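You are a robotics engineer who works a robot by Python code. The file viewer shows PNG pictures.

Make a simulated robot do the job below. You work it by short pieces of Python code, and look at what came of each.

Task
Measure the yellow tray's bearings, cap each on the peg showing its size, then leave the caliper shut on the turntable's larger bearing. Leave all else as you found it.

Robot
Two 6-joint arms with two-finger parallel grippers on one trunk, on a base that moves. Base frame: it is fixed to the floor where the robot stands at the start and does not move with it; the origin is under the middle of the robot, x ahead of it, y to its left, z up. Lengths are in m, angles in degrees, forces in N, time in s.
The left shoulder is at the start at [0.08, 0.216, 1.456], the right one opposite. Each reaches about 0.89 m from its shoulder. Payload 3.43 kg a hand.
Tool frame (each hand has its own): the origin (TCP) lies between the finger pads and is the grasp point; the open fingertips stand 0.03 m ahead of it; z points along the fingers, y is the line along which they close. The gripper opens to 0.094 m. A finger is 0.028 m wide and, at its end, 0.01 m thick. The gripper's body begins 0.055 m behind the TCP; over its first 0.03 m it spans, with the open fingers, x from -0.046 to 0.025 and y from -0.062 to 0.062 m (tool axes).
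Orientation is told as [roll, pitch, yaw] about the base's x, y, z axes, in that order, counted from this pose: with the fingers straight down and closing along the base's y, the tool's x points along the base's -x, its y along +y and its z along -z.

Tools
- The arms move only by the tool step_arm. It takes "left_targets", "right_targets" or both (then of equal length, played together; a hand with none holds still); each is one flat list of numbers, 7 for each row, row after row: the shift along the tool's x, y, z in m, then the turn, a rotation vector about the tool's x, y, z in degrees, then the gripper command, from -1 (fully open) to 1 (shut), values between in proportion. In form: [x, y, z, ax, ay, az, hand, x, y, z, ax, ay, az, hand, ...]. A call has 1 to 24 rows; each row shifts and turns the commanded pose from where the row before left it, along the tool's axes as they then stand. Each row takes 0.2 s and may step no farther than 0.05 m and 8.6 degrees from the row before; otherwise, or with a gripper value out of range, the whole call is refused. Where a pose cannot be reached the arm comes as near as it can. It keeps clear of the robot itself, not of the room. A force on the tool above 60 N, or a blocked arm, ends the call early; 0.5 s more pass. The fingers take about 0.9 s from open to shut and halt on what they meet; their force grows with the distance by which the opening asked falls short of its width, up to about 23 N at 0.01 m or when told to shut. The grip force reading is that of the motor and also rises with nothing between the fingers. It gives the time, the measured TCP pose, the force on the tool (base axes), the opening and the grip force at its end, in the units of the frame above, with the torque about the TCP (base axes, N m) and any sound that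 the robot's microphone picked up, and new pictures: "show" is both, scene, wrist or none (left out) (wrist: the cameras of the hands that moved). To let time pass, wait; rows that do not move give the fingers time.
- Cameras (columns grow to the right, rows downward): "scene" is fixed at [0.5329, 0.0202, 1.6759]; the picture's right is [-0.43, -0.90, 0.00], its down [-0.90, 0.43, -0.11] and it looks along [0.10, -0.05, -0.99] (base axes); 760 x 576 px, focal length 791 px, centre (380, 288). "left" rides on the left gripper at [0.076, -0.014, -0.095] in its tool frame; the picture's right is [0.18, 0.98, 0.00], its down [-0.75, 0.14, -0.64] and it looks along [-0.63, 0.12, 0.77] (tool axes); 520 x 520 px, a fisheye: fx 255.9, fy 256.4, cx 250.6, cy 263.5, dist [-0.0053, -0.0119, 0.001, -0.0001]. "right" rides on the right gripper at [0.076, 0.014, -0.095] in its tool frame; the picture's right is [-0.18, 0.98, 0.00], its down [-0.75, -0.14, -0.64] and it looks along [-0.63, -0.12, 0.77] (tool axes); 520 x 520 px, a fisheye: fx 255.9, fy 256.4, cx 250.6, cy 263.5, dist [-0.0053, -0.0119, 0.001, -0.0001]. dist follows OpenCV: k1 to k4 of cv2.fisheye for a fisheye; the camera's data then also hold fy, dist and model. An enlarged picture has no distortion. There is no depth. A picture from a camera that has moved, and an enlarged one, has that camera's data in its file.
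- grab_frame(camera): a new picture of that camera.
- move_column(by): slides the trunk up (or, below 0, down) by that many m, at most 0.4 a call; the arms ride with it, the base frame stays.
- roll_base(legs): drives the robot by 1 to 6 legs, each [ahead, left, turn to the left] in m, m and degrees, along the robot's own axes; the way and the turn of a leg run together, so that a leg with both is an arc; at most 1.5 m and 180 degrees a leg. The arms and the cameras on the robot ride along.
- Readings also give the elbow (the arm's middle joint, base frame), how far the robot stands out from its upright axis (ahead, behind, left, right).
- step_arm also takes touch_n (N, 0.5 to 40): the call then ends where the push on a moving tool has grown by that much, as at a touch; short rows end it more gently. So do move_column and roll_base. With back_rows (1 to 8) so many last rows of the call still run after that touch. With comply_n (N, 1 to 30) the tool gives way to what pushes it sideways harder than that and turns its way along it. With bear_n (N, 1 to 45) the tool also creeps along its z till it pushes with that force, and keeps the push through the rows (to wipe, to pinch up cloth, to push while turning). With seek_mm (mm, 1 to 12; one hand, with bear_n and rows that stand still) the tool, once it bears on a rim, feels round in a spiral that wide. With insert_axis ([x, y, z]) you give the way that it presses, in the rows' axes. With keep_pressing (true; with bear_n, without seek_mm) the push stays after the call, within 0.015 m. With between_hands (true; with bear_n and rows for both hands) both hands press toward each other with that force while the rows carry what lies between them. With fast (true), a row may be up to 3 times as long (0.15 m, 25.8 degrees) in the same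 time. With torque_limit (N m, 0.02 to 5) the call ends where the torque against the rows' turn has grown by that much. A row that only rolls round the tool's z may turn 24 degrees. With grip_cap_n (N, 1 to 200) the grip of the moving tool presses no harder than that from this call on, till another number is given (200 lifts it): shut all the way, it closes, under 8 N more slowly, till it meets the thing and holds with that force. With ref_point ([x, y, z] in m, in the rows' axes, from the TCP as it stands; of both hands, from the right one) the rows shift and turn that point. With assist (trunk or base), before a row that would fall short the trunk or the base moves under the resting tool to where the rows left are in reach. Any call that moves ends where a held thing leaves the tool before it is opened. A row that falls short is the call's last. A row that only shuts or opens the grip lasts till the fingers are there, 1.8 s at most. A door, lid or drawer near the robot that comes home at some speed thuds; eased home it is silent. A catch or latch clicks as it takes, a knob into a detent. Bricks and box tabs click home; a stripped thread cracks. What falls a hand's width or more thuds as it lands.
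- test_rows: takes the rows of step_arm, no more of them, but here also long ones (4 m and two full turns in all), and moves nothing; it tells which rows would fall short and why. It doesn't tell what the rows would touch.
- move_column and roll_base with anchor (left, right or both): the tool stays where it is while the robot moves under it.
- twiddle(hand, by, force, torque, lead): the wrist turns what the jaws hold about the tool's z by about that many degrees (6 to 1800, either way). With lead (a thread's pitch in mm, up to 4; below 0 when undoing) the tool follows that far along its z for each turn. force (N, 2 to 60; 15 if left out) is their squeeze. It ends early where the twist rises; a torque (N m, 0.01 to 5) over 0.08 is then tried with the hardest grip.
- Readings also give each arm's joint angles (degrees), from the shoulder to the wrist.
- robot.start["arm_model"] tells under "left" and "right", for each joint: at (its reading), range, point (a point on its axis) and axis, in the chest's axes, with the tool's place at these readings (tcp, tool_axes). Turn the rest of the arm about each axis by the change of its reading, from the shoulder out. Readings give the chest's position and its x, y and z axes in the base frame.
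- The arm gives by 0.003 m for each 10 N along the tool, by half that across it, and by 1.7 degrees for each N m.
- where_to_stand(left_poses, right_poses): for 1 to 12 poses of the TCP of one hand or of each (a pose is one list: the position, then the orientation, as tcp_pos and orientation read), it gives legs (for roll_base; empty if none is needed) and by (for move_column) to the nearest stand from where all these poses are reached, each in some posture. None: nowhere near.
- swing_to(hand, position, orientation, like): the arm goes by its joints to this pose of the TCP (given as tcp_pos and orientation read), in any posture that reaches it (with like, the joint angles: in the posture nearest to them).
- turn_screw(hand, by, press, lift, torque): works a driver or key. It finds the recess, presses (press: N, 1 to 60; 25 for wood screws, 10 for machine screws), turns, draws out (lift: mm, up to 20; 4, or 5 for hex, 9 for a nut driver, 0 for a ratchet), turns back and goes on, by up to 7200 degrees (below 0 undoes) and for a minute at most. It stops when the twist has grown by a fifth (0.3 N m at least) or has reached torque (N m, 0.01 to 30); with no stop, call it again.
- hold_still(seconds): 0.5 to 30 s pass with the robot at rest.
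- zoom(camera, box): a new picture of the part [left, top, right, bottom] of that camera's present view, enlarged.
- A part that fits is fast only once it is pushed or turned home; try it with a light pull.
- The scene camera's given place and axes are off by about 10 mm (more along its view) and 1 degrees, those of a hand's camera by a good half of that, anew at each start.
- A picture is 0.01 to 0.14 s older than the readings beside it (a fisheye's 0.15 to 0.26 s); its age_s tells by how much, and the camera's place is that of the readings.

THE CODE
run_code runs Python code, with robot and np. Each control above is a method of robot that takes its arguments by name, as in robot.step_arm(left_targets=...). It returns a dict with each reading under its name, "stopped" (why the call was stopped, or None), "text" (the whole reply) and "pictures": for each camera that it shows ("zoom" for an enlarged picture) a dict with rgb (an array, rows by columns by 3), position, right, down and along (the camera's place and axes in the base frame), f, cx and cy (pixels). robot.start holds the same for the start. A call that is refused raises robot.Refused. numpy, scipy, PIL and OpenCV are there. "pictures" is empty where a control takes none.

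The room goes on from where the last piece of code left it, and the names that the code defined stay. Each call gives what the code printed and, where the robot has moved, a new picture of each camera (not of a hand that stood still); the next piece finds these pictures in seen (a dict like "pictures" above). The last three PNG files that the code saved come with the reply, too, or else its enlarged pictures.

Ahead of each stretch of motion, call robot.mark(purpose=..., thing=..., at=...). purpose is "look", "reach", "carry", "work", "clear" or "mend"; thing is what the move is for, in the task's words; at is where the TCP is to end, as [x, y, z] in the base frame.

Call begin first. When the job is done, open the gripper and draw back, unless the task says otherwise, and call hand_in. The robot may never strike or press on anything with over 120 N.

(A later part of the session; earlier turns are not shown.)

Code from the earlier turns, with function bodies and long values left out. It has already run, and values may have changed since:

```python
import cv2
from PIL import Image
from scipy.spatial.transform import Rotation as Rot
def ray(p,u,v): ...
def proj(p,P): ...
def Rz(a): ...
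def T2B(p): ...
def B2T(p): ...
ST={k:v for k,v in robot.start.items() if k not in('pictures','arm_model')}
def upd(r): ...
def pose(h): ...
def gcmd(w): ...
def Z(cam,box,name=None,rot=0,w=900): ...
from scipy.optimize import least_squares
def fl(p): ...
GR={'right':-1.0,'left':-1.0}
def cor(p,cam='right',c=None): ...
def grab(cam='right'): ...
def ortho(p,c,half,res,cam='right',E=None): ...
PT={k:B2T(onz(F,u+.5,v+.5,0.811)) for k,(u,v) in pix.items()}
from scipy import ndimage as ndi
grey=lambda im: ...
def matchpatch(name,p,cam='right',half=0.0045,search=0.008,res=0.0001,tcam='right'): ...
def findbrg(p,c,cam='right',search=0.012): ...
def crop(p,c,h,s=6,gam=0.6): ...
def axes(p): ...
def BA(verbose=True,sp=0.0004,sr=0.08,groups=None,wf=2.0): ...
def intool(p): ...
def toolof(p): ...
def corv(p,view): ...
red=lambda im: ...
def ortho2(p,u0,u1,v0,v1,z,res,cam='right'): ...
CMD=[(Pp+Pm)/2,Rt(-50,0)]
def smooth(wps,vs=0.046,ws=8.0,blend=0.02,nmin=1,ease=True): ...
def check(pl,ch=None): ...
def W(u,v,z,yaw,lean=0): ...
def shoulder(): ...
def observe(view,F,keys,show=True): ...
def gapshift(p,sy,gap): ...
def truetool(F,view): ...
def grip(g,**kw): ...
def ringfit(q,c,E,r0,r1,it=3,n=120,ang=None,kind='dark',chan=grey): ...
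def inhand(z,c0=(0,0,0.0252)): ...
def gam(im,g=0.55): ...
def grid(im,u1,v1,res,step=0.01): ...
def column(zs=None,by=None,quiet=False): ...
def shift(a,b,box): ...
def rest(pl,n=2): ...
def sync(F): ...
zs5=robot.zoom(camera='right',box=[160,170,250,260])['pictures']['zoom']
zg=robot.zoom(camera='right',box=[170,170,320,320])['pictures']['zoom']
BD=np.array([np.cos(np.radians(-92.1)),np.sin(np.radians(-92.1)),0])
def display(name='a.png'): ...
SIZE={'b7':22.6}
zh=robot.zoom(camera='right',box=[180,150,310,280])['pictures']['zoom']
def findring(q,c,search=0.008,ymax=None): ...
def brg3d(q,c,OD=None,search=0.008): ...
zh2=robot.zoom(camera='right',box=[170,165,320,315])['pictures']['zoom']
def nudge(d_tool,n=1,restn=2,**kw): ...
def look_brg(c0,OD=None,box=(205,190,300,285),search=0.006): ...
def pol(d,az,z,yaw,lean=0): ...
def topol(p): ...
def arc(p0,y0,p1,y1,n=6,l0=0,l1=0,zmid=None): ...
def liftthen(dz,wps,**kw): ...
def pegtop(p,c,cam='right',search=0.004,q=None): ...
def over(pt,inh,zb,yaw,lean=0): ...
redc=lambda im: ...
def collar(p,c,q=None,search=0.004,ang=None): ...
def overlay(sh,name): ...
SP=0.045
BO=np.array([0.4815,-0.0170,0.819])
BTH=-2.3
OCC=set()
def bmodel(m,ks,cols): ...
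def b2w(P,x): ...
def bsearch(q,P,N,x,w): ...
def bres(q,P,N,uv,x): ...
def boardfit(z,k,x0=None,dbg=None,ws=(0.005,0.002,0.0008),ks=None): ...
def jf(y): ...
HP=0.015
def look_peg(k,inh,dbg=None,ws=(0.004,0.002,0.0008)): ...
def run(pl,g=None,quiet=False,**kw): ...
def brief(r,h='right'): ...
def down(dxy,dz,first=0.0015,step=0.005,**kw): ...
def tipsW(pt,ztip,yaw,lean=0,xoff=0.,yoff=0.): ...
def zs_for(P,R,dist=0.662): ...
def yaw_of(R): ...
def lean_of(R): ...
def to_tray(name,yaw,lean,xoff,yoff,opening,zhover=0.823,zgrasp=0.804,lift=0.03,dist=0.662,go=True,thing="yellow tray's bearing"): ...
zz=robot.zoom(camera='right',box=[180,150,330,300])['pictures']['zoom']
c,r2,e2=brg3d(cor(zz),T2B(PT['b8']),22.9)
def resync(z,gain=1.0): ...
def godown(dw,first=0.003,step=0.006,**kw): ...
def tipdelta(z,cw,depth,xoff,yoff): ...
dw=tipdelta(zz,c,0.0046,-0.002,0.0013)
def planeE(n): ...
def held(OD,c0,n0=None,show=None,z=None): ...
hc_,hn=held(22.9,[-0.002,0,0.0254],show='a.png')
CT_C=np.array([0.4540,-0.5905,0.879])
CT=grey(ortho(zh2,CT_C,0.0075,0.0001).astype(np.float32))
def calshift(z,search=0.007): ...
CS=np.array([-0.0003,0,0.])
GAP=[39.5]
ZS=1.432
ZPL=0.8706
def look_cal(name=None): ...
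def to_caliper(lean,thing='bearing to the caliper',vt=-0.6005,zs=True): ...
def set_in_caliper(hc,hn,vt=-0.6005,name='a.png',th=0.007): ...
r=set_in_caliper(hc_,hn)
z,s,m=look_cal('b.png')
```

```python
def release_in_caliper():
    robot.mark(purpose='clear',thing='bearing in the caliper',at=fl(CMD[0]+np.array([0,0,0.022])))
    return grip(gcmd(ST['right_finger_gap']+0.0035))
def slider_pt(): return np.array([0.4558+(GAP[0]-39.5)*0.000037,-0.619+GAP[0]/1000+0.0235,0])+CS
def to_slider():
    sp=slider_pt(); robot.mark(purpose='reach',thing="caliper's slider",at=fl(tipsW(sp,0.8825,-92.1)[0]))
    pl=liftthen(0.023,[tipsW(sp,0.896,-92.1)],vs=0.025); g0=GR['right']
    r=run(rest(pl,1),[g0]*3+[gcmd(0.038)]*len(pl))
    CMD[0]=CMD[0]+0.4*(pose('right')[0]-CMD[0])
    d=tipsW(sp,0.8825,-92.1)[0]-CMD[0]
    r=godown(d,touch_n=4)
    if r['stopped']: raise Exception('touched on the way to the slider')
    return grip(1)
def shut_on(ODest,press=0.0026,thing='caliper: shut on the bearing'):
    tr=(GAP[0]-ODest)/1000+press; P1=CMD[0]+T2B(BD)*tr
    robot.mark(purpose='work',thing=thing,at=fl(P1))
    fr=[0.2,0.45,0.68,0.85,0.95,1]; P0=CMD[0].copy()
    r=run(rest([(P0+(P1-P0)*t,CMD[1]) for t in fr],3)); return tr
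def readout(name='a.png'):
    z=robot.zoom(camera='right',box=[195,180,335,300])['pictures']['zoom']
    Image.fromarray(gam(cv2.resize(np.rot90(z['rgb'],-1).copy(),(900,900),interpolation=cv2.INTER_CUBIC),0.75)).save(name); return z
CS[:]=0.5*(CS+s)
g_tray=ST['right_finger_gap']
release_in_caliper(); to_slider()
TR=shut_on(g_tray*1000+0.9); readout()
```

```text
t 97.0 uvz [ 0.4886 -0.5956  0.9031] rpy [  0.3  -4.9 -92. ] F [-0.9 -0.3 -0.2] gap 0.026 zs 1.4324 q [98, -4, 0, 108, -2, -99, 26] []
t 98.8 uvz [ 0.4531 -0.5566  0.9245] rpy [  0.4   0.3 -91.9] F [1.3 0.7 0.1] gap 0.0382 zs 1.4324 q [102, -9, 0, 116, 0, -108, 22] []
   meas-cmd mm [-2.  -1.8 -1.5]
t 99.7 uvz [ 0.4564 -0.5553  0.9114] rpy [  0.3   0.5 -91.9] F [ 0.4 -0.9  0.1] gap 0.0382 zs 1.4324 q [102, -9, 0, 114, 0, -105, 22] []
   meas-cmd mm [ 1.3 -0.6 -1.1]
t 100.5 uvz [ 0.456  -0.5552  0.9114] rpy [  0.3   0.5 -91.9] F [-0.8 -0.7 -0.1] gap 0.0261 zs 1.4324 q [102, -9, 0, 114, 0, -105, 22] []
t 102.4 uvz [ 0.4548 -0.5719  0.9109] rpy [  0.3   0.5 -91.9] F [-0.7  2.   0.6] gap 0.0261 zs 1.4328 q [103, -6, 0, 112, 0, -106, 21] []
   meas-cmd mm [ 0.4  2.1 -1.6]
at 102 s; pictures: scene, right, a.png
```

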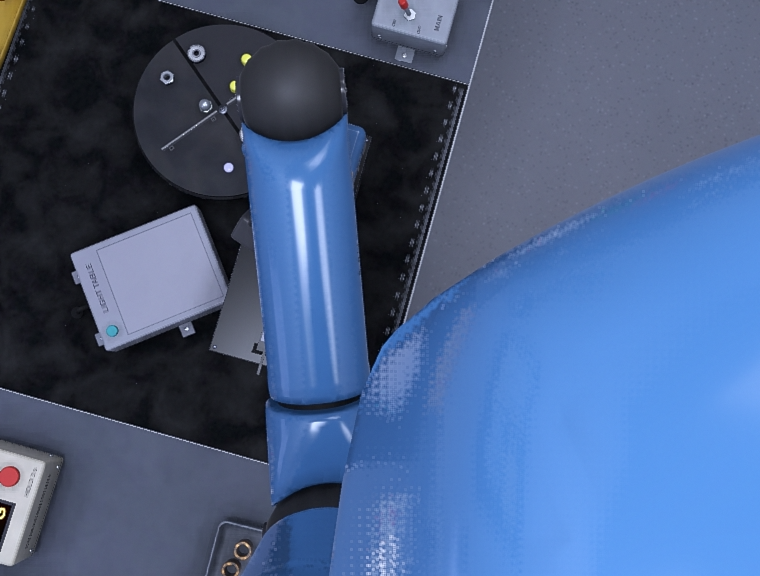

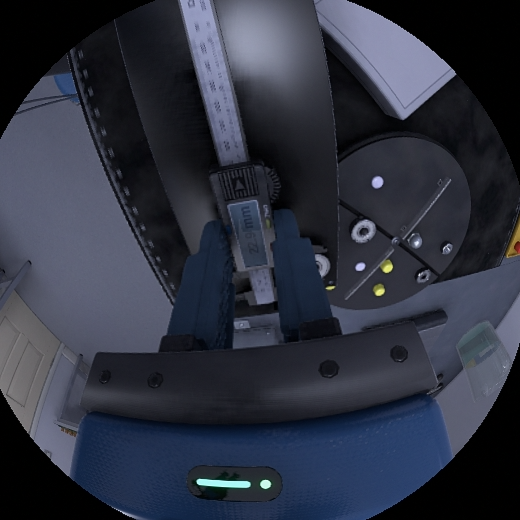

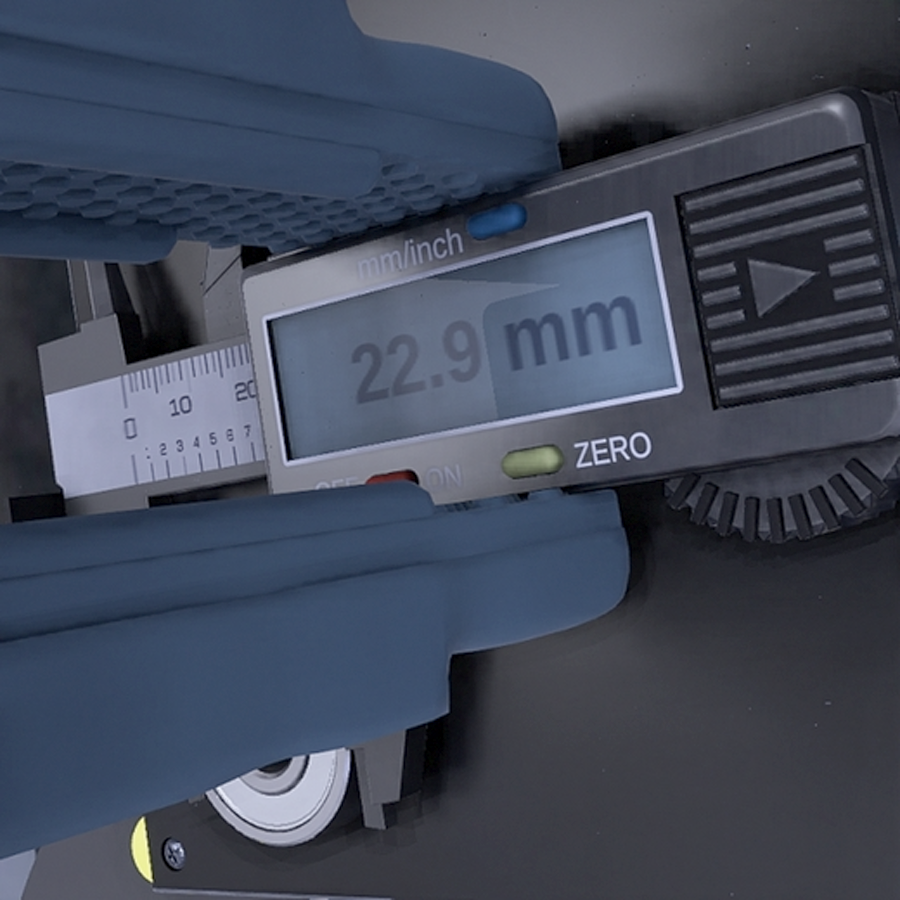

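```python
SIZE['b8']=22.9
def open_jaws(tr):
    P1=CMD[0]-T2B(BD)*tr; P0=CMD[0].copy(); robot.mark(purpose='work',thing='caliper: open the jaws',at=fl(P1))
    r=run([(P0+(P1-P0)*t,CMD[1]) for t in (0.25,0.6,0.88,1)])
    return grip(gcmd(0.033))
def regrasp_hover(OD,name='a.png'):
    bp=np.array([0.4885,-0.619+OD/2000,0])+CS
    robot.mark(purpose='reach',thing='measured bearing',at=fl(tipsW(bp,0.873,-92,0,-0.006)[0]))
    pl=liftthen(0.014,[tipsW(bp+[-0.005,0.008,0],0.896,-92,0,-0.006)],vs=0.025)+[tipsW(bp+[-0.001,0.001,0],0.892,-92,0,-0.006),tipsW(bp,0.888,-92,0,-0.006)]
    r=run(rest(pl),[GR['right']]*2+[gcmd(OD/1000+0.0048)]*len(pl))
    z,s,m=look_cal(name); resync(z,0.3)
    if m>0.7: CS[:]=0.5*(CS+s)
    zb=robot.zoom(camera='right',box=[205,185,300,280])['pictures']['zoom']
    c,r2,e2=brg3d(cor(zb),T2B([bp[0],bp[1],0.8776]),OD,0.005); ct=B2T(c); print('bearing',ct,'groove',round(r2*1000,3),round(e2*1000,3),'from beam',round((ct[0]-0.4604-s[0])*1000,1),'from jaw',round((ct[1]+0.619-s[1])*1000,1))
    zd=robot.zoom(camera='right',box=[130,110,220,200])['pictures']['zoom']
    Image.fromarray(np.rot90(zd['rgb'],-1).copy()).resize((360,360)).save('d.png')
    return zb,c,e2
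def regrasp(zb,c,OD,xoff=-0.006):
    dw=tipdelta(zb,c,0.0052,xoff,-0.0002); print('move mm',(B2T(dw)*1000).round(1))
    r=godown(dw,first=0.002,step=0.004,touch_n=4)
    if r['stopped']: raise Exception('touched before the grasp')
    r=grip(1); upd(robot.hold_still(seconds=0.5))
    return held(OD,[xoff,0,0.0248],show='b.png')
open_jaws(TR+0.0005)
zb,c,e2=regrasp_hover(22.9)
if e2<0.00004: hc_,hn=regrasp(zb,c,22.9)
```

```text
t 103.7 uvz [ 0.4552 -0.554   0.9108] rpy [  0.3   0.4 -92. ] F [-0.3 -0.6 -0.2] gap 0.0261 zs 1.4328 q [102, -9, 0, 114, 0, -105, 22] []
   meas-cmd mm [ 0.1  0.3 -1.7]
t 104.4 uvz [ 0.4553 -0.5538  0.9107] rpy [  0.3   0.4 -92. ] F [-0.1  0.  -0.8] gap 0.033 zs 1.4328 q [102, -9, 0, 114, 0, -105, 22] []
t 106.3 uvz [ 0.4883 -0.6005  0.9173] rpy [  0.3   0.4 -92. ] F [0.2 0.4 0.1] gap 0.0278 zs 1.4328 q [99, 0, 0, 106, 0, -106, 25] []
   meas-cmd mm [ 0.3 -0.2 -0.7]
caliper shift mm [0.8 2.1 0. ] 0.88 pic-cmd [ 0.8 -0.8 -2. ]
bearing [ 0.4876 -0.6063  0.8763] groove 9.833 0.004 from beam 26.4 from jaw 10.6
move mm [ -1.    0.7 -14.8]
t 107.7 uvz [ 0.4868 -0.5996  0.9015] rpy [  0.3   0.4 -92. ] F [-0.2  0.2 -0.3] gap 0.0278 zs 1.4328 q [99, -1, 0, 104, 0, -104, 25] []
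   meas-cmd mm [-0.4  0.1 -1.3]
t 108.4 uvz [ 0.4866 -0.5995  0.9014] rpy [  0.3   0.3 -92. ] F [-0.3  0.1  0.3] gap 0.0219 zs 1.4328 q [99, -1, 0, 104, 0, -104, 25] []
held mm [-8.31 -0.   23.99] tilt deg [-0.1 -0. ] err 0.018 | with expected tilt [-8.28  0.   23.95] [0. 0.] 0.005
at 109 s; pictures: scene, right, a.png, d.png, b.png
```

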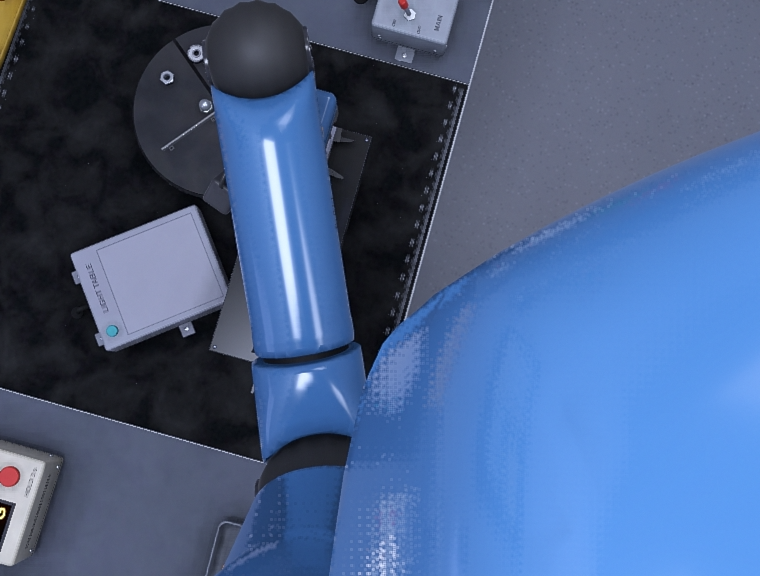

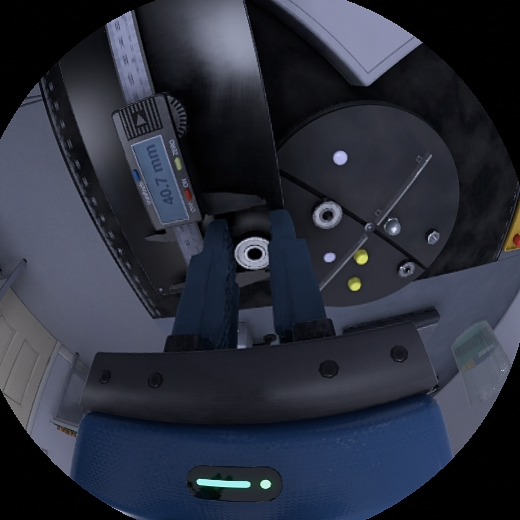

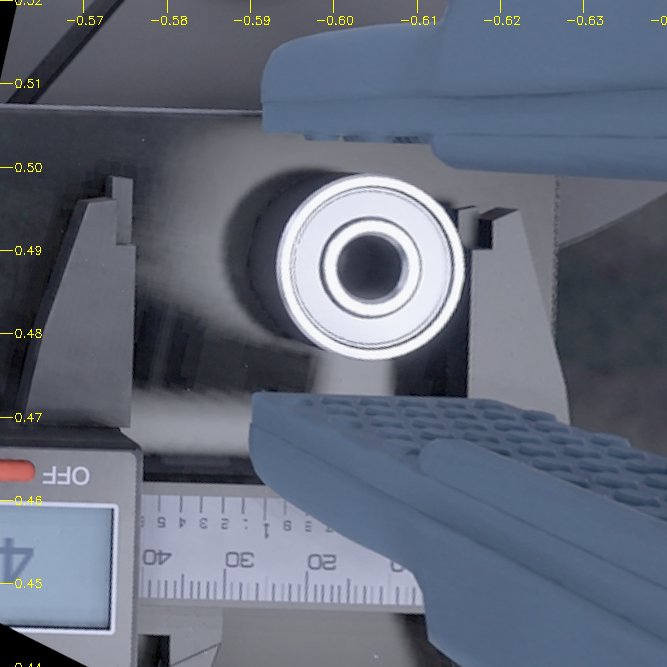

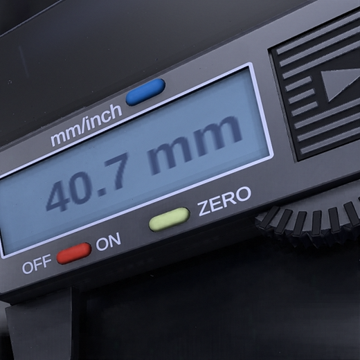

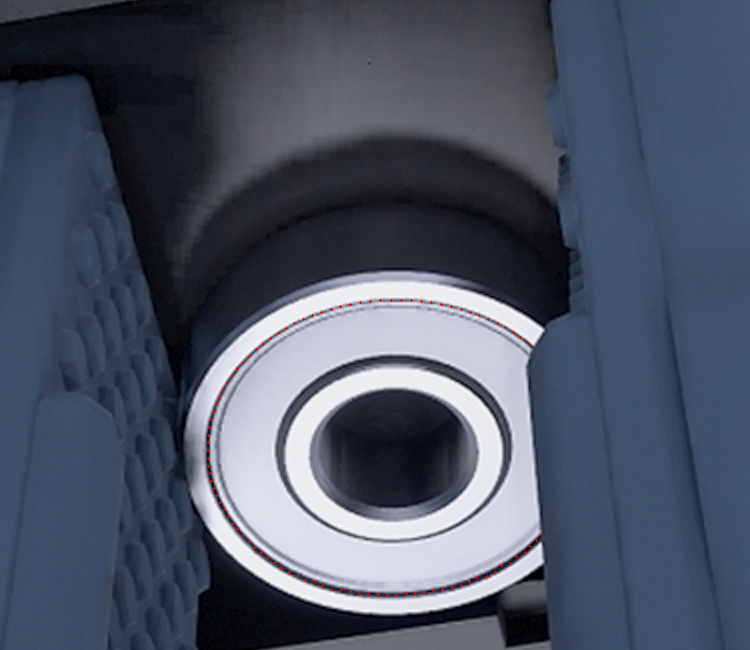

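```python
GAP[0]=40.7
BO=BO+np.array([-0.001,0.001,0])
def pegW(k): return BO+Rz(BTH)@np.array([0,k*SP,0])
PEGYAW=87.7
def to_peg(k,inh,gapz=0.007,lean=0,thing='bearing to its peg',lift=0.024,top=None,yaw=PEGYAW):
    pt=pegW(k); zt=pt[2]+HP if top is None else top
    robot.mark(purpose='carry',thing=thing,at=fl(over(pt,inh,pt[2],yaw,lean)[0]))
    p=B2T(CMD[0]); p0=np.array([p[0],p[1],p[2]+lift+0.003])
    Pa,Ra=over(pt+[0.004,-0.004,0],inh,zt+0.03,yaw,lean)
    wps=arc(p0,yaw_of(CMD[1]),B2T(Pa),yaw,n=8,l0=lean_of(CMD[1]),l1=lean,zmid=0.925)
    pl=(liftthen(lift,wps,blend=0.012,ws=8.3) if lift else smooth(wps,blend=0.012,ws=8.3))+[over(pt,inh,zt+gapz+0.008,yaw,lean),over(pt,inh,zt+gapz,yaw,lean)]
    ck=check(pl); print(ck)
    if ck['err']>1 or ck['q6min']<-113.5: raise Exception('out of reach')
    pl=rest(pl)
    if len(pl)>24:   # split where the hand is already slow, over the peg
        run(pl[:-4],quiet=True); return run(pl[-4:])
    return run(pl)
INH=hc_+hn*0.007
to_peg(1,INH,thing='22.9 mm bearing to its peg')
dl,z=look_peg(1,INH,'a.png')
```

```text
{'n': 27, 'q1': (np.float64(-35.0), np.float64(99.0)), 'q2min': np.float64(-5.0), 'q4': (np.float64(103.0), np.float64(112.0)), 'q6min': np.float64(-107.7), 'q7': (np.float64(-22.0), np.float64(25.0)), 'err': 0.0}
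t 115.8 uvz [0.4811 0.0211 0.8737] rpy [ 0.1 -0.1 87.9] F [ 0.4  0.3 -0.3] gap 0.0219 zs 1.4322 q [-35, -5, 0, 104, 0, -98, -21] []
   meas-cmd mm [-0.9  0.5  1.7]
peg-held mm [-0.1  -1.21  8.45] fit 0.13 175 board shift [-0.4 -0.3 -0.1] peg axis in tool deg [ 0.08 -0.09] pic-cmd [ 0.6  1.6 -1.3]
at 116 s; pictures: scene, right, a.png
```

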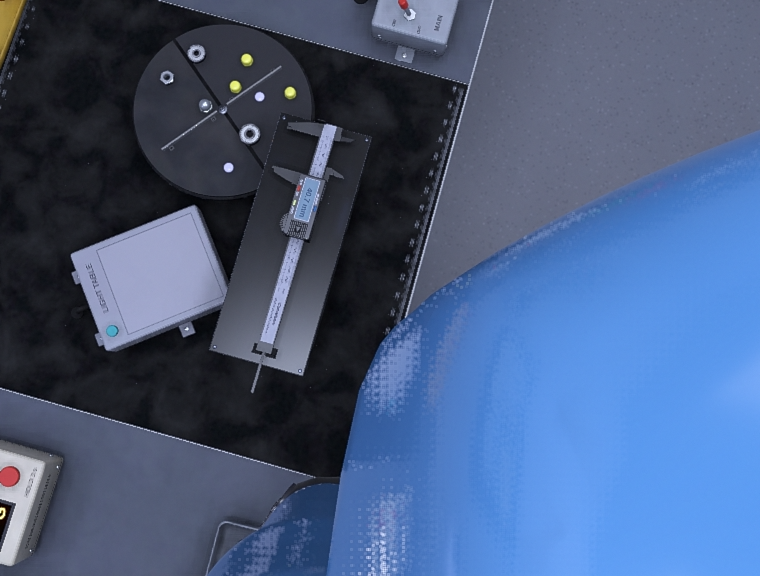

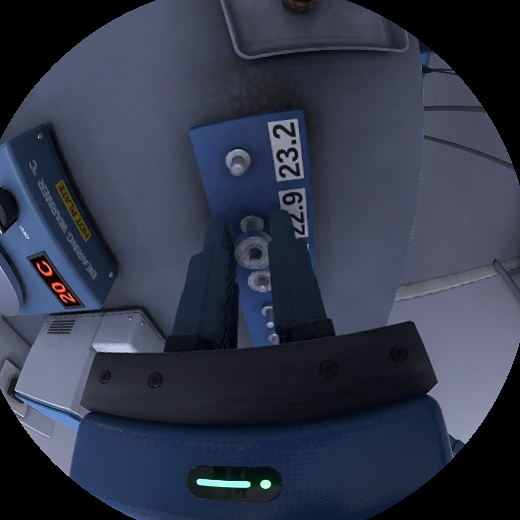

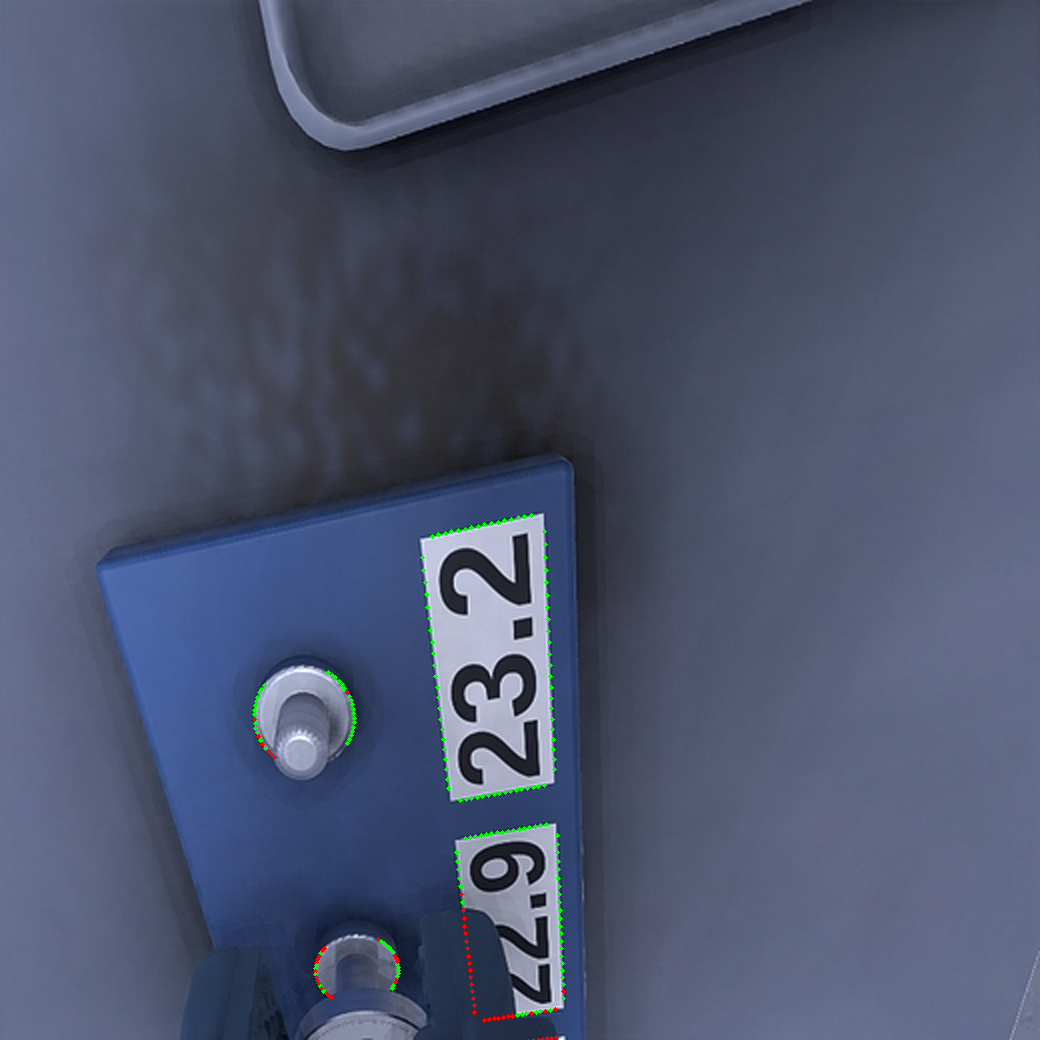

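```python
def aim(dl,z,bias=(0.0002,0),k=0.5):
    e=CMD[1].T@(0.5*(toolof(z)[0]+pose('right')[0])-CMD[0])
    d=dl[:2]-np.array(bias)+k*e[:2]; print('aim mm',(d*1000).round(2),'e',(e*1000).round(1)); return d,e
def insert_brg(k,dl,z,thing):
    d,e=aim(dl,z)
    robot.mark(purpose='work',thing=thing,at=fl(CMD[0]-np.array([0,0,dl[2]+0.0155])))
    r=down(d,dl[2]+0.0156+0.5*e[2],first=min(0.003,max(dl[2]-0.002,0.0005)),step=0.004,touch_n=14)
    if not r['stopped']: upd(robot.hold_still(seconds=0.5))
    dl2,z2=look_peg(k,INH); return dl2,z2
dl2,z2=insert_brg(1,dl,z,'22.9 mm bearing onto its peg')
Z('right',[205,195,300,290],'a.png',w=700); print(B2T(ST['right_wrist_force']))
```

```text
aim mm [-0.27 -0.58] e [ 0.1  1.3 -1.5]
t 117.7 uvz [0.482  0.0203 0.8508] rpy [ 0.1  0.  87.9] F [-0.5 -1.1  4. ] gap 0.0219 zs 1.4322 q [-35, -5, 0, 99, 0, -94, -21] []
   meas-cmd mm [-0.5 -0.5  2.1]
peg-held mm [  0.42  -0.09 -15.32] fit 0.1 137 board shift [-0.1 -0.   0.4] peg axis in tool deg [0.18 0.02] pic-cmd [-0.1  0.8 -1.3]
[ 0.2716 -0.1619 -0.7   ]
at 118 s; pictures: scene, right, a.png
```

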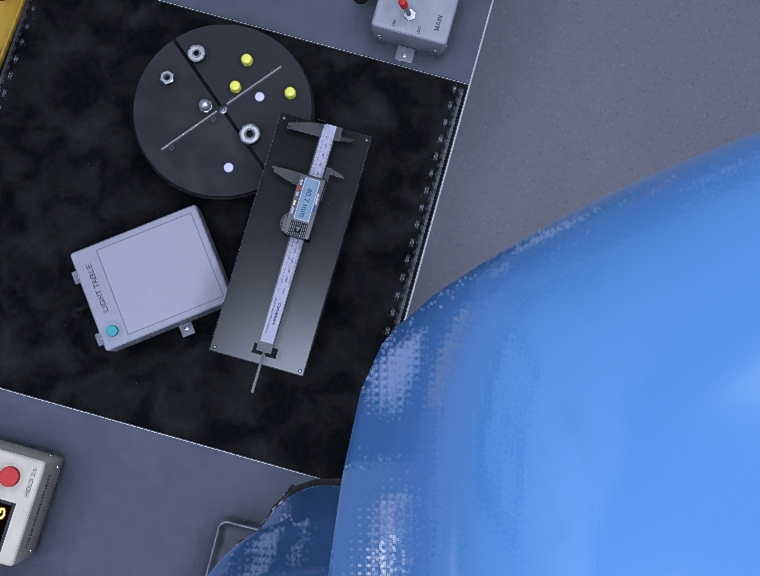

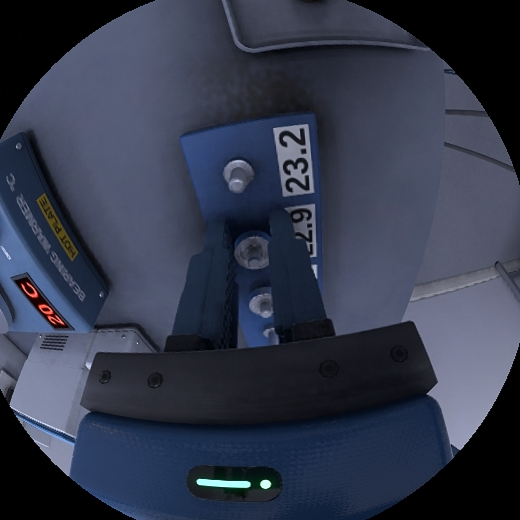

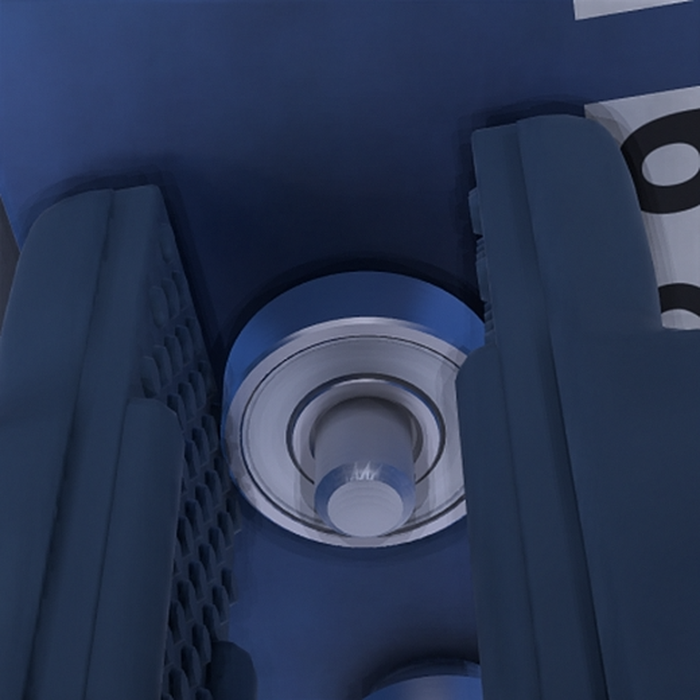

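```python
def aim(dl,z,bias=(0.00035,-0.00005),k=0.5):
    e=CMD[1].T@(0.5*(toolof(z)[0]+pose('right')[0])-CMD[0])
    d=dl[:2]-np.array(bias)+k*e[:2]; print('aim mm',(d*1000).round(2),'e',(e*1000).round(1)); return d,e
def release_on_peg(k,thing):
    OCC.add(k); robot.mark(purpose='clear',thing=thing,at=fl(CMD[0]+np.array([0,0,0.03])))
    r=grip(gcmd(ST['right_finger_gap']+0.007)); CMD[0]=CMD[0]+0.4*(pose('right')[0]-CMD[0])
def pick_brg(name,OD,xoff=0.,yoff=0.,depth=0.0050):
    zz=robot.zoom(camera='right',box=[205,180,300,275])['pictures']['zoom']
    c,r2,e2=brg3d(cor(zz),T2B(PT[name]),OD,0.006); print(name,B2T(c),'expected',PT[name],round(r2*1000,3),round(e2*1000,3))
    if e2>0.00005 or abs(c[2]-0.809)>0.003: raise Exception('bad fit')
    resync(zz,0.4); dw=tipdelta(zz,c,depth,xoff,yoff); print('move mm',(B2T(dw)*1000).round(1))
    r=godown(dw,touch_n=4)
    if r['stopped']: raise Exception('touched before the grasp')
    r=grip(1); upd(robot.hold_still(seconds=0.5))
    return held(OD,[xoff,0,0.03-depth],show='b.png')
release_on_peg(1,'22.9 mm bearing on its peg')
to_tray('b6',-30,0,0,0,0.032,zhover=0.825)
hc_,hn=pick_brg('b6',21.7)
```

```text
t 119.0 uvz [0.4821 0.0204 0.8505] rpy [ 0.1  0.  87.9] F [ 0.6  0.5 -1. ] gap 0.0289 zs 1.4322 q [-35, -5, 0, 99, 0, -94, -21] []
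zs 1.333 {'n': 21, 'q1': (np.float64(-35.0), np.float64(55.0)), 'q2min': np.float64(-5.0), 'q4': (np.float64(47.0), np.float64(107.0)), 'q6min': np.float64(-108.9), 'q7': (np.float64(-21.0), np.float64(7.0)), 'err': 0.0}
t 123.8 uvz [ 0.8992 -0.51    0.9524] rpy [  0.4  -0.2 -29.8] F [ 0.6  0.4 -0.5] gap 0.0319 zs 1.4322 q [55, 43, 0, 47, 0, -90, 7] []
   meas-cmd mm [-0.5 -3.3 -2.3]
t 125.6 uvz [ 0.9006 -0.5092  0.8534] rpy [  0.4  -0.1 -29.8] F [-0.5  0.4  0. ] gap 0.0319 zs 1.3326 q [55, 44, 0, 46, 0, -90, 7] []
   meas-cmd mm [ 0.9 -2.4 -1.7]
b6 [ 0.899  -0.5055  0.809 ] expected [ 0.8997 -0.5068  0.809 ] 9.329 0.01
move mm [ -1.1   3.  -19.6]
t 127.2 uvz [ 0.8986 -0.5071  0.8346] rpy [  0.3   0.1 -29.8] F [ 0.7 -0.2  0.4] gap 0.0317 zs 1.3326 q [55, 44, 0, 42, 0, -86, 7] []
   meas-cmd mm [-0.3 -2.6 -0.1]
t 128.0 uvz [ 0.8985 -0.5074  0.8346] rpy [  0.3   0.1 -29.8] F [ 0.2 -1.   1. ] gap 0.0209 zs 1.3326 q [55, 44, 0, 42, 0, -86, 7] []
held mm [-0.34 -0.09 24.56] tilt deg [-0.1 -0.3] err 0.001 | with expected tilt [-0.16 -0.05 24.3 ] [0. 0.] 0.011
at 129 s; pictures: scene, right, left, b.png
```

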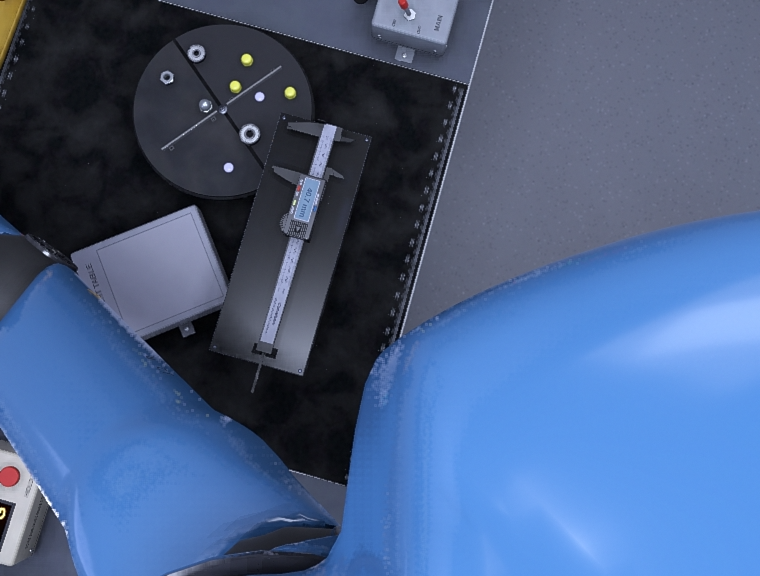

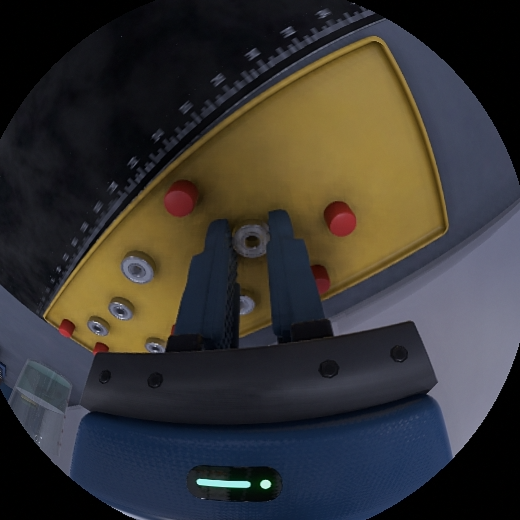

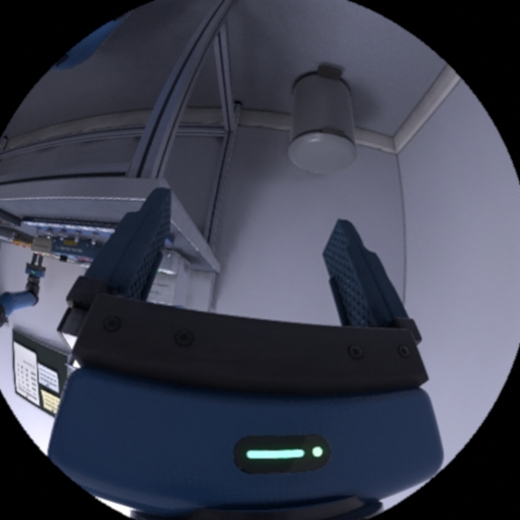

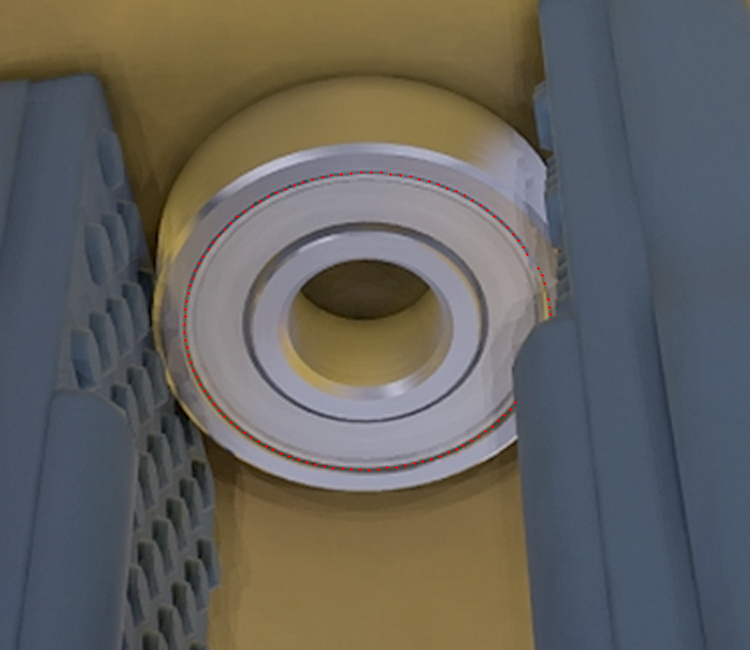

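```python
def resync(z,gain=1.0,gr=0.15):
    Pp,Rp=toolof(z); Pm,Rm=pose('right'); CMD[0]=CMD[0]+gain*(0.5*(Pp+Pm)-CMD[0])
    w=0.5*(Rot.from_matrix(CMD[1].T@Rp).as_rotvec()+Rot.from_matrix(CMD[1].T@Rm).as_rotvec())
    CMD[1]=CMD[1]@Rot.from_rotvec(gr*w).as_matrix()
resync(grab(),0.7,0.7)
def measure_cycle(hc,hn,lean,vt=-0.6005):
    g_tray=ST['right_finger_gap']
    to_caliper(lean,vt=vt); r=set_in_caliper(hc,hn,vt=vt,name=None)
    zb=B2T(pose('right')[0]+pose('right')[1]@(hc+hn*0.007))[2]
    if zb>0.873: look_cal('b.png'); raise Exception('stopped high')
    z,s,m=look_cal('b.png')
    if m>0.7: CS[:]=0.5*(CS+s)
    release_in_caliper(); to_slider()
    tr=shut_on(g_tray*1000+0.9,0.0033); readout(); return tr
TR=measure_cycle(hc_,hn,0)
```

```text
t 130.3 uvz [ 0.8987 -0.5065  0.934 ] rpy [  0.3   0.  -29.8] F [ 0.7 -0.6 -0.1] gap 0.0209 zs 1.4325 q [55, 44, 0, 42, 0, -86, 7] []
   meas-cmd mm [ 0.  -0.1  0.1]
{'n': 13, 'q1': (np.float64(57.0), np.float64(99.0)), 'q2min': np.float64(-0.0), 'q4': (np.float64(49.0), np.float64(108.0)), 'q6min': np.float64(-108.3), 'q7': (np.float64(8.0), np.float64(28.0)), 'err': 0.0}
t 133.5 uvz [ 0.4895 -0.5988  0.9182] rpy [  0.    0.2 -91.9] F [-0.5 -0.5 -0.5] gap 0.0209 zs 1.4325 q [99, 0, 0, 107, 0, -106, 25] []
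   meas-cmd mm [-0.1  0.1 -1.8]
caliper shift mm [1.8 2.1 0. ] 0.93 pic-cmd [ 1.2  1.3 -3.7]
move mm [  0.6  -1.  -15.6]
t 135.0 uvz [ 0.4916 -0.5994  0.9027] rpy [  0.    0.2 -91.9] F [ 1.  -1.  -0.5] gap 0.0209 zs 1.4325 q [98, 0, 0, 104, 0, -104, 25] []
   meas-cmd mm [ 1.3  0.2 -0.8]
bearing bottom z 0.8711
caliper shift mm [2.1 1.8 0. ] 0.88 pic-cmd [ 2.2  0.  -2.5]
t 135.7 uvz [ 0.4906 -0.5989  0.9017] rpy [  0.    0.2 -91.9] F [ 0.1 -1.1 -1.1] gap 0.0248 zs 1.4325 q [99, 0, 0, 104, 0, -104, 25] []
t 137.4 uvz [ 0.4581 -0.5536  0.9246] rpy [  0.1   0.1 -91.9] F [0.2 1.  0.9] gap 0.038 zs 1.4325 q [101, -9, 0, 116, 0, -108, 23] []
   meas-cmd mm [ 0.3 -0.7 -1.4]
t 138.5 uvz [ 0.4581 -0.5527  0.9103] rpy [  0.1   0.1 -91.9] F [ 0.2  0.2 -0.2] gap 0.038 zs 1.4325 q [101, -9, 0, 114, 0, -105, 23] []
   meas-cmd mm [ 0.3  0.2 -2.2]
t 139.9 uvz [ 0.4567 -0.5532  0.9115] rpy [ -0.3   0.1 -91.9] F [-3.9  0.4  0.6] gap 0.0258 zs 1.4318 q [101, -9, 0, 114, 0, -105, 23] []
t 142.0 uvz [ 0.4551 -0.5727  0.9119] rpy [ -0.3   0.4 -91.9] F [-0.5  4.3 -1.2] gap 0.0258 zs 1.4315 q [102, -6, 0, 111, 0, -106, 21] []
   meas-cmd mm [-1.9  2.3 -0.6]
at 142 s; pictures: scene, right, left, b.png, a.png
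```

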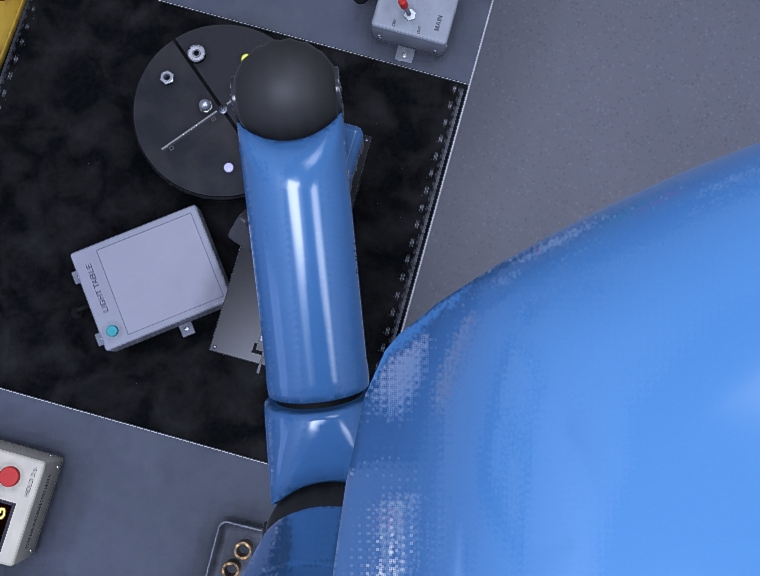

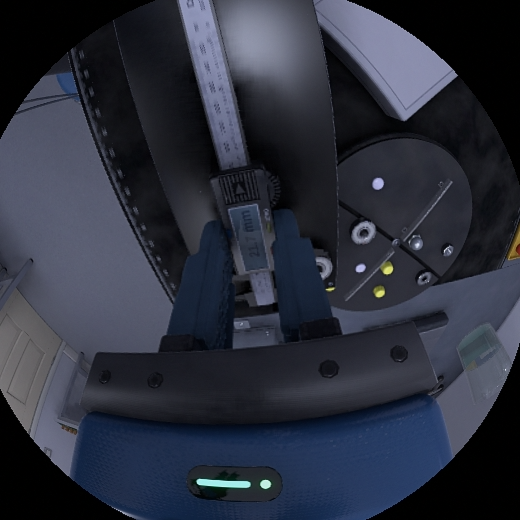

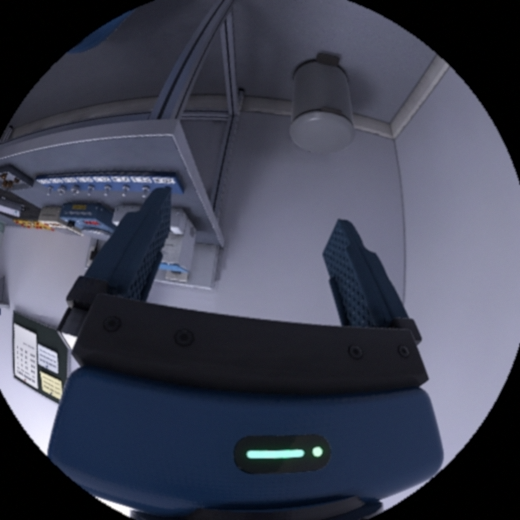

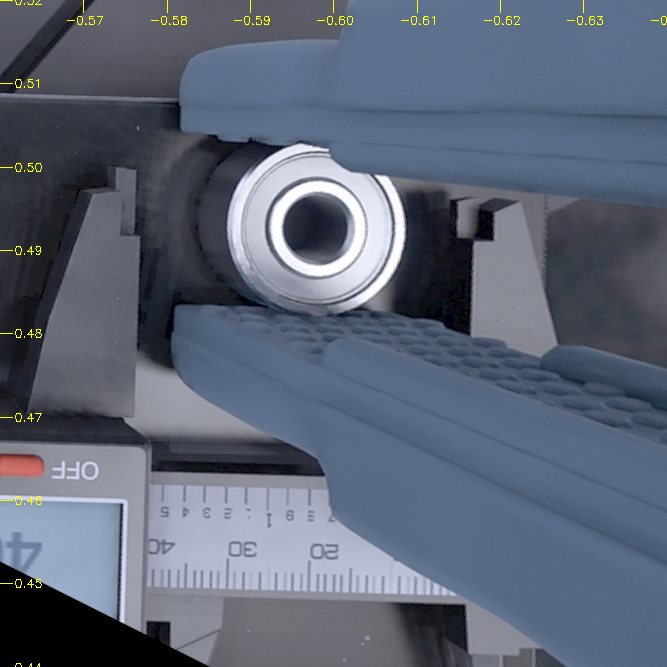

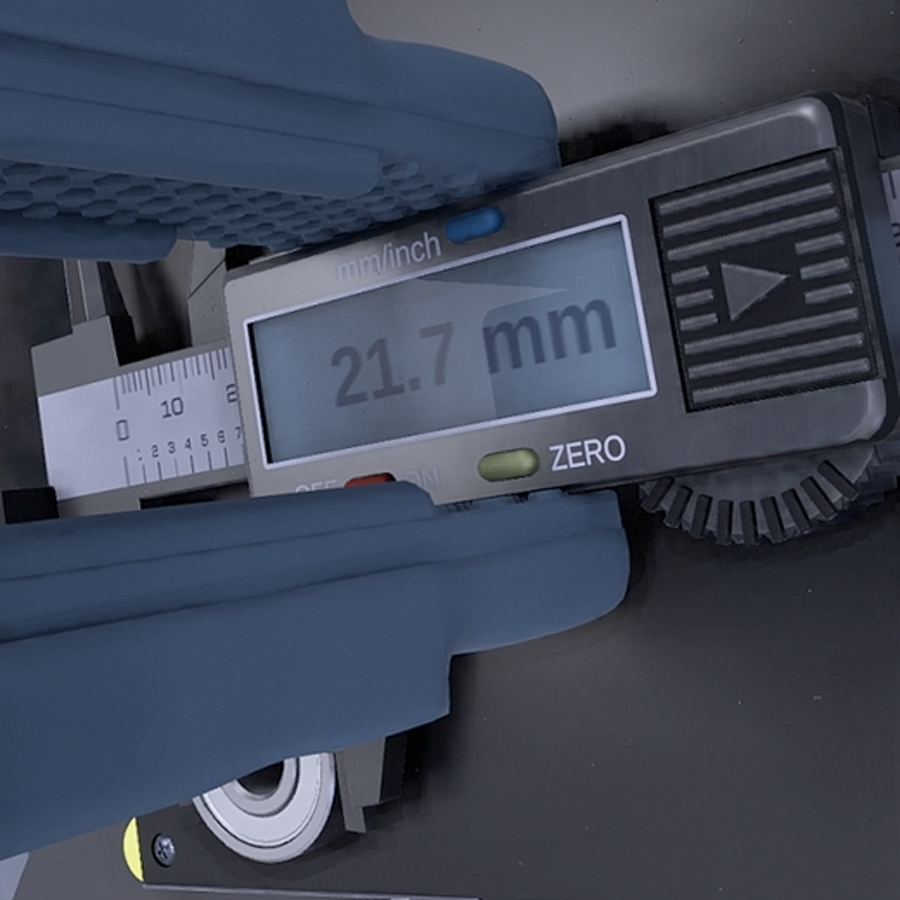

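```python
SIZE['b6']=21.7
def slider_pt(): return np.array([0.4553+0.3*CS[0],-0.619+GAP[0]/1000+0.0235+CS[1],0])
open_jaws(TR)
zb,c,e2=regrasp_hover(21.7)
assert e2<0.00004
hc_,hn=regrasp(zb,c,21.7,-0.0058)
INH=hc_+hn*0.007
assert abs(hn[0])<0.02 and abs(hc_[0])<0.01
to_peg(4,INH,thing='21.7 mm bearing to its peg')
dl,z=look_peg(4,INH,'a.png')
```

```text
t 143.1 uvz [ 0.4566 -0.553   0.9117] rpy [ -0.2   0.1 -92. ] F [-3.2  0.4  0. ] gap 0.0258 zs 1.4335 q [101, -9, 0, 114, 0, -105, 23] []
   meas-cmd mm [-1.2 -0.2 -0.8]
t 143.9 uvz [ 0.4584 -0.5536  0.912 ] rpy [  0.1   0.  -91.9] F [ 0.6 -0.1  0.2] gap 0.0332 zs 1.4317 q [101, -9, 0, 114, 0, -105, 23] []
t 146.1 uvz [ 0.4903 -0.6016  0.9171] rpy [  0.2  -0.1 -91.9] F [ 0.3  0.8 -0.5] gap 0.0268 zs 1.4317 q [99, 0, 0, 106, 0, -106, 25] []
   meas-cmd mm [-0.4 -1.4 -0.9]
caliper shift mm [1.2 1.4 0. ] 0.91 pic-cmd [-1.1 -1.5 -2. ]
bearing [ 0.4906 -0.6073  0.8768] groove 9.274 0.004 from beam 29.0 from jaw 10.3
move mm [  1.3   0.3 -14.4]
t 147.4 uvz [ 0.4908 -0.6011  0.9024] rpy [  0.1   0.  -91.9] F [-0.5 -0.4  0.7] gap 0.0268 zs 1.4317 q [99, -1, 0, 104, 0, -104, 25] []
   meas-cmd mm [-0.9 -0.8 -0.8]
t 148.2 uvz [ 0.4909 -0.6011  0.9022] rpy [  0.1  -0.1 -91.9] F [-0.9 -0.4  0.3] gap 0.0206 zs 1.4317 q [98, -1, 0, 104, 0, -104, 25] []
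held mm [-7.71 -0.05 25.17] tilt deg [ 0.1 -0. ] err 0.019 | with expected tilt [-7.58 -0.03 24.96] [ 0. -0.] 0.01
{'n': 28, 'q1': (np.float64(-41.0), np.float64(98.0)), 'q2min': np.float64(-0.0), 'q4': (np.float64(78.0), np.float64(108.0)), 'q6min': np.float64(-107.9), 'q7': (np.float64(-16.0), np.float64(25.0)), 'err': 0.0}
t 155.8 uvz [0.4866 0.1566 0.8728] rpy [-0.2 -0.2 87.4] F [-0.1  0.1 -0.9] gap 0.0206 zs 1.4318 q [-41, 16, 0, 78, 0, -94, -15] []
   meas-cmd mm [-0.8  0.4 -0.4]
peg-held mm [ 0.15 -0.79  5.6 ] fit 0.09 234 board shift [1.1 0.3 0.5] peg axis in tool deg [-0.03  0.13] pic-cmd [-0.2 -0.2  0.9]
at 156 s; pictures: scene, right, d.png, b.png, a.png
```

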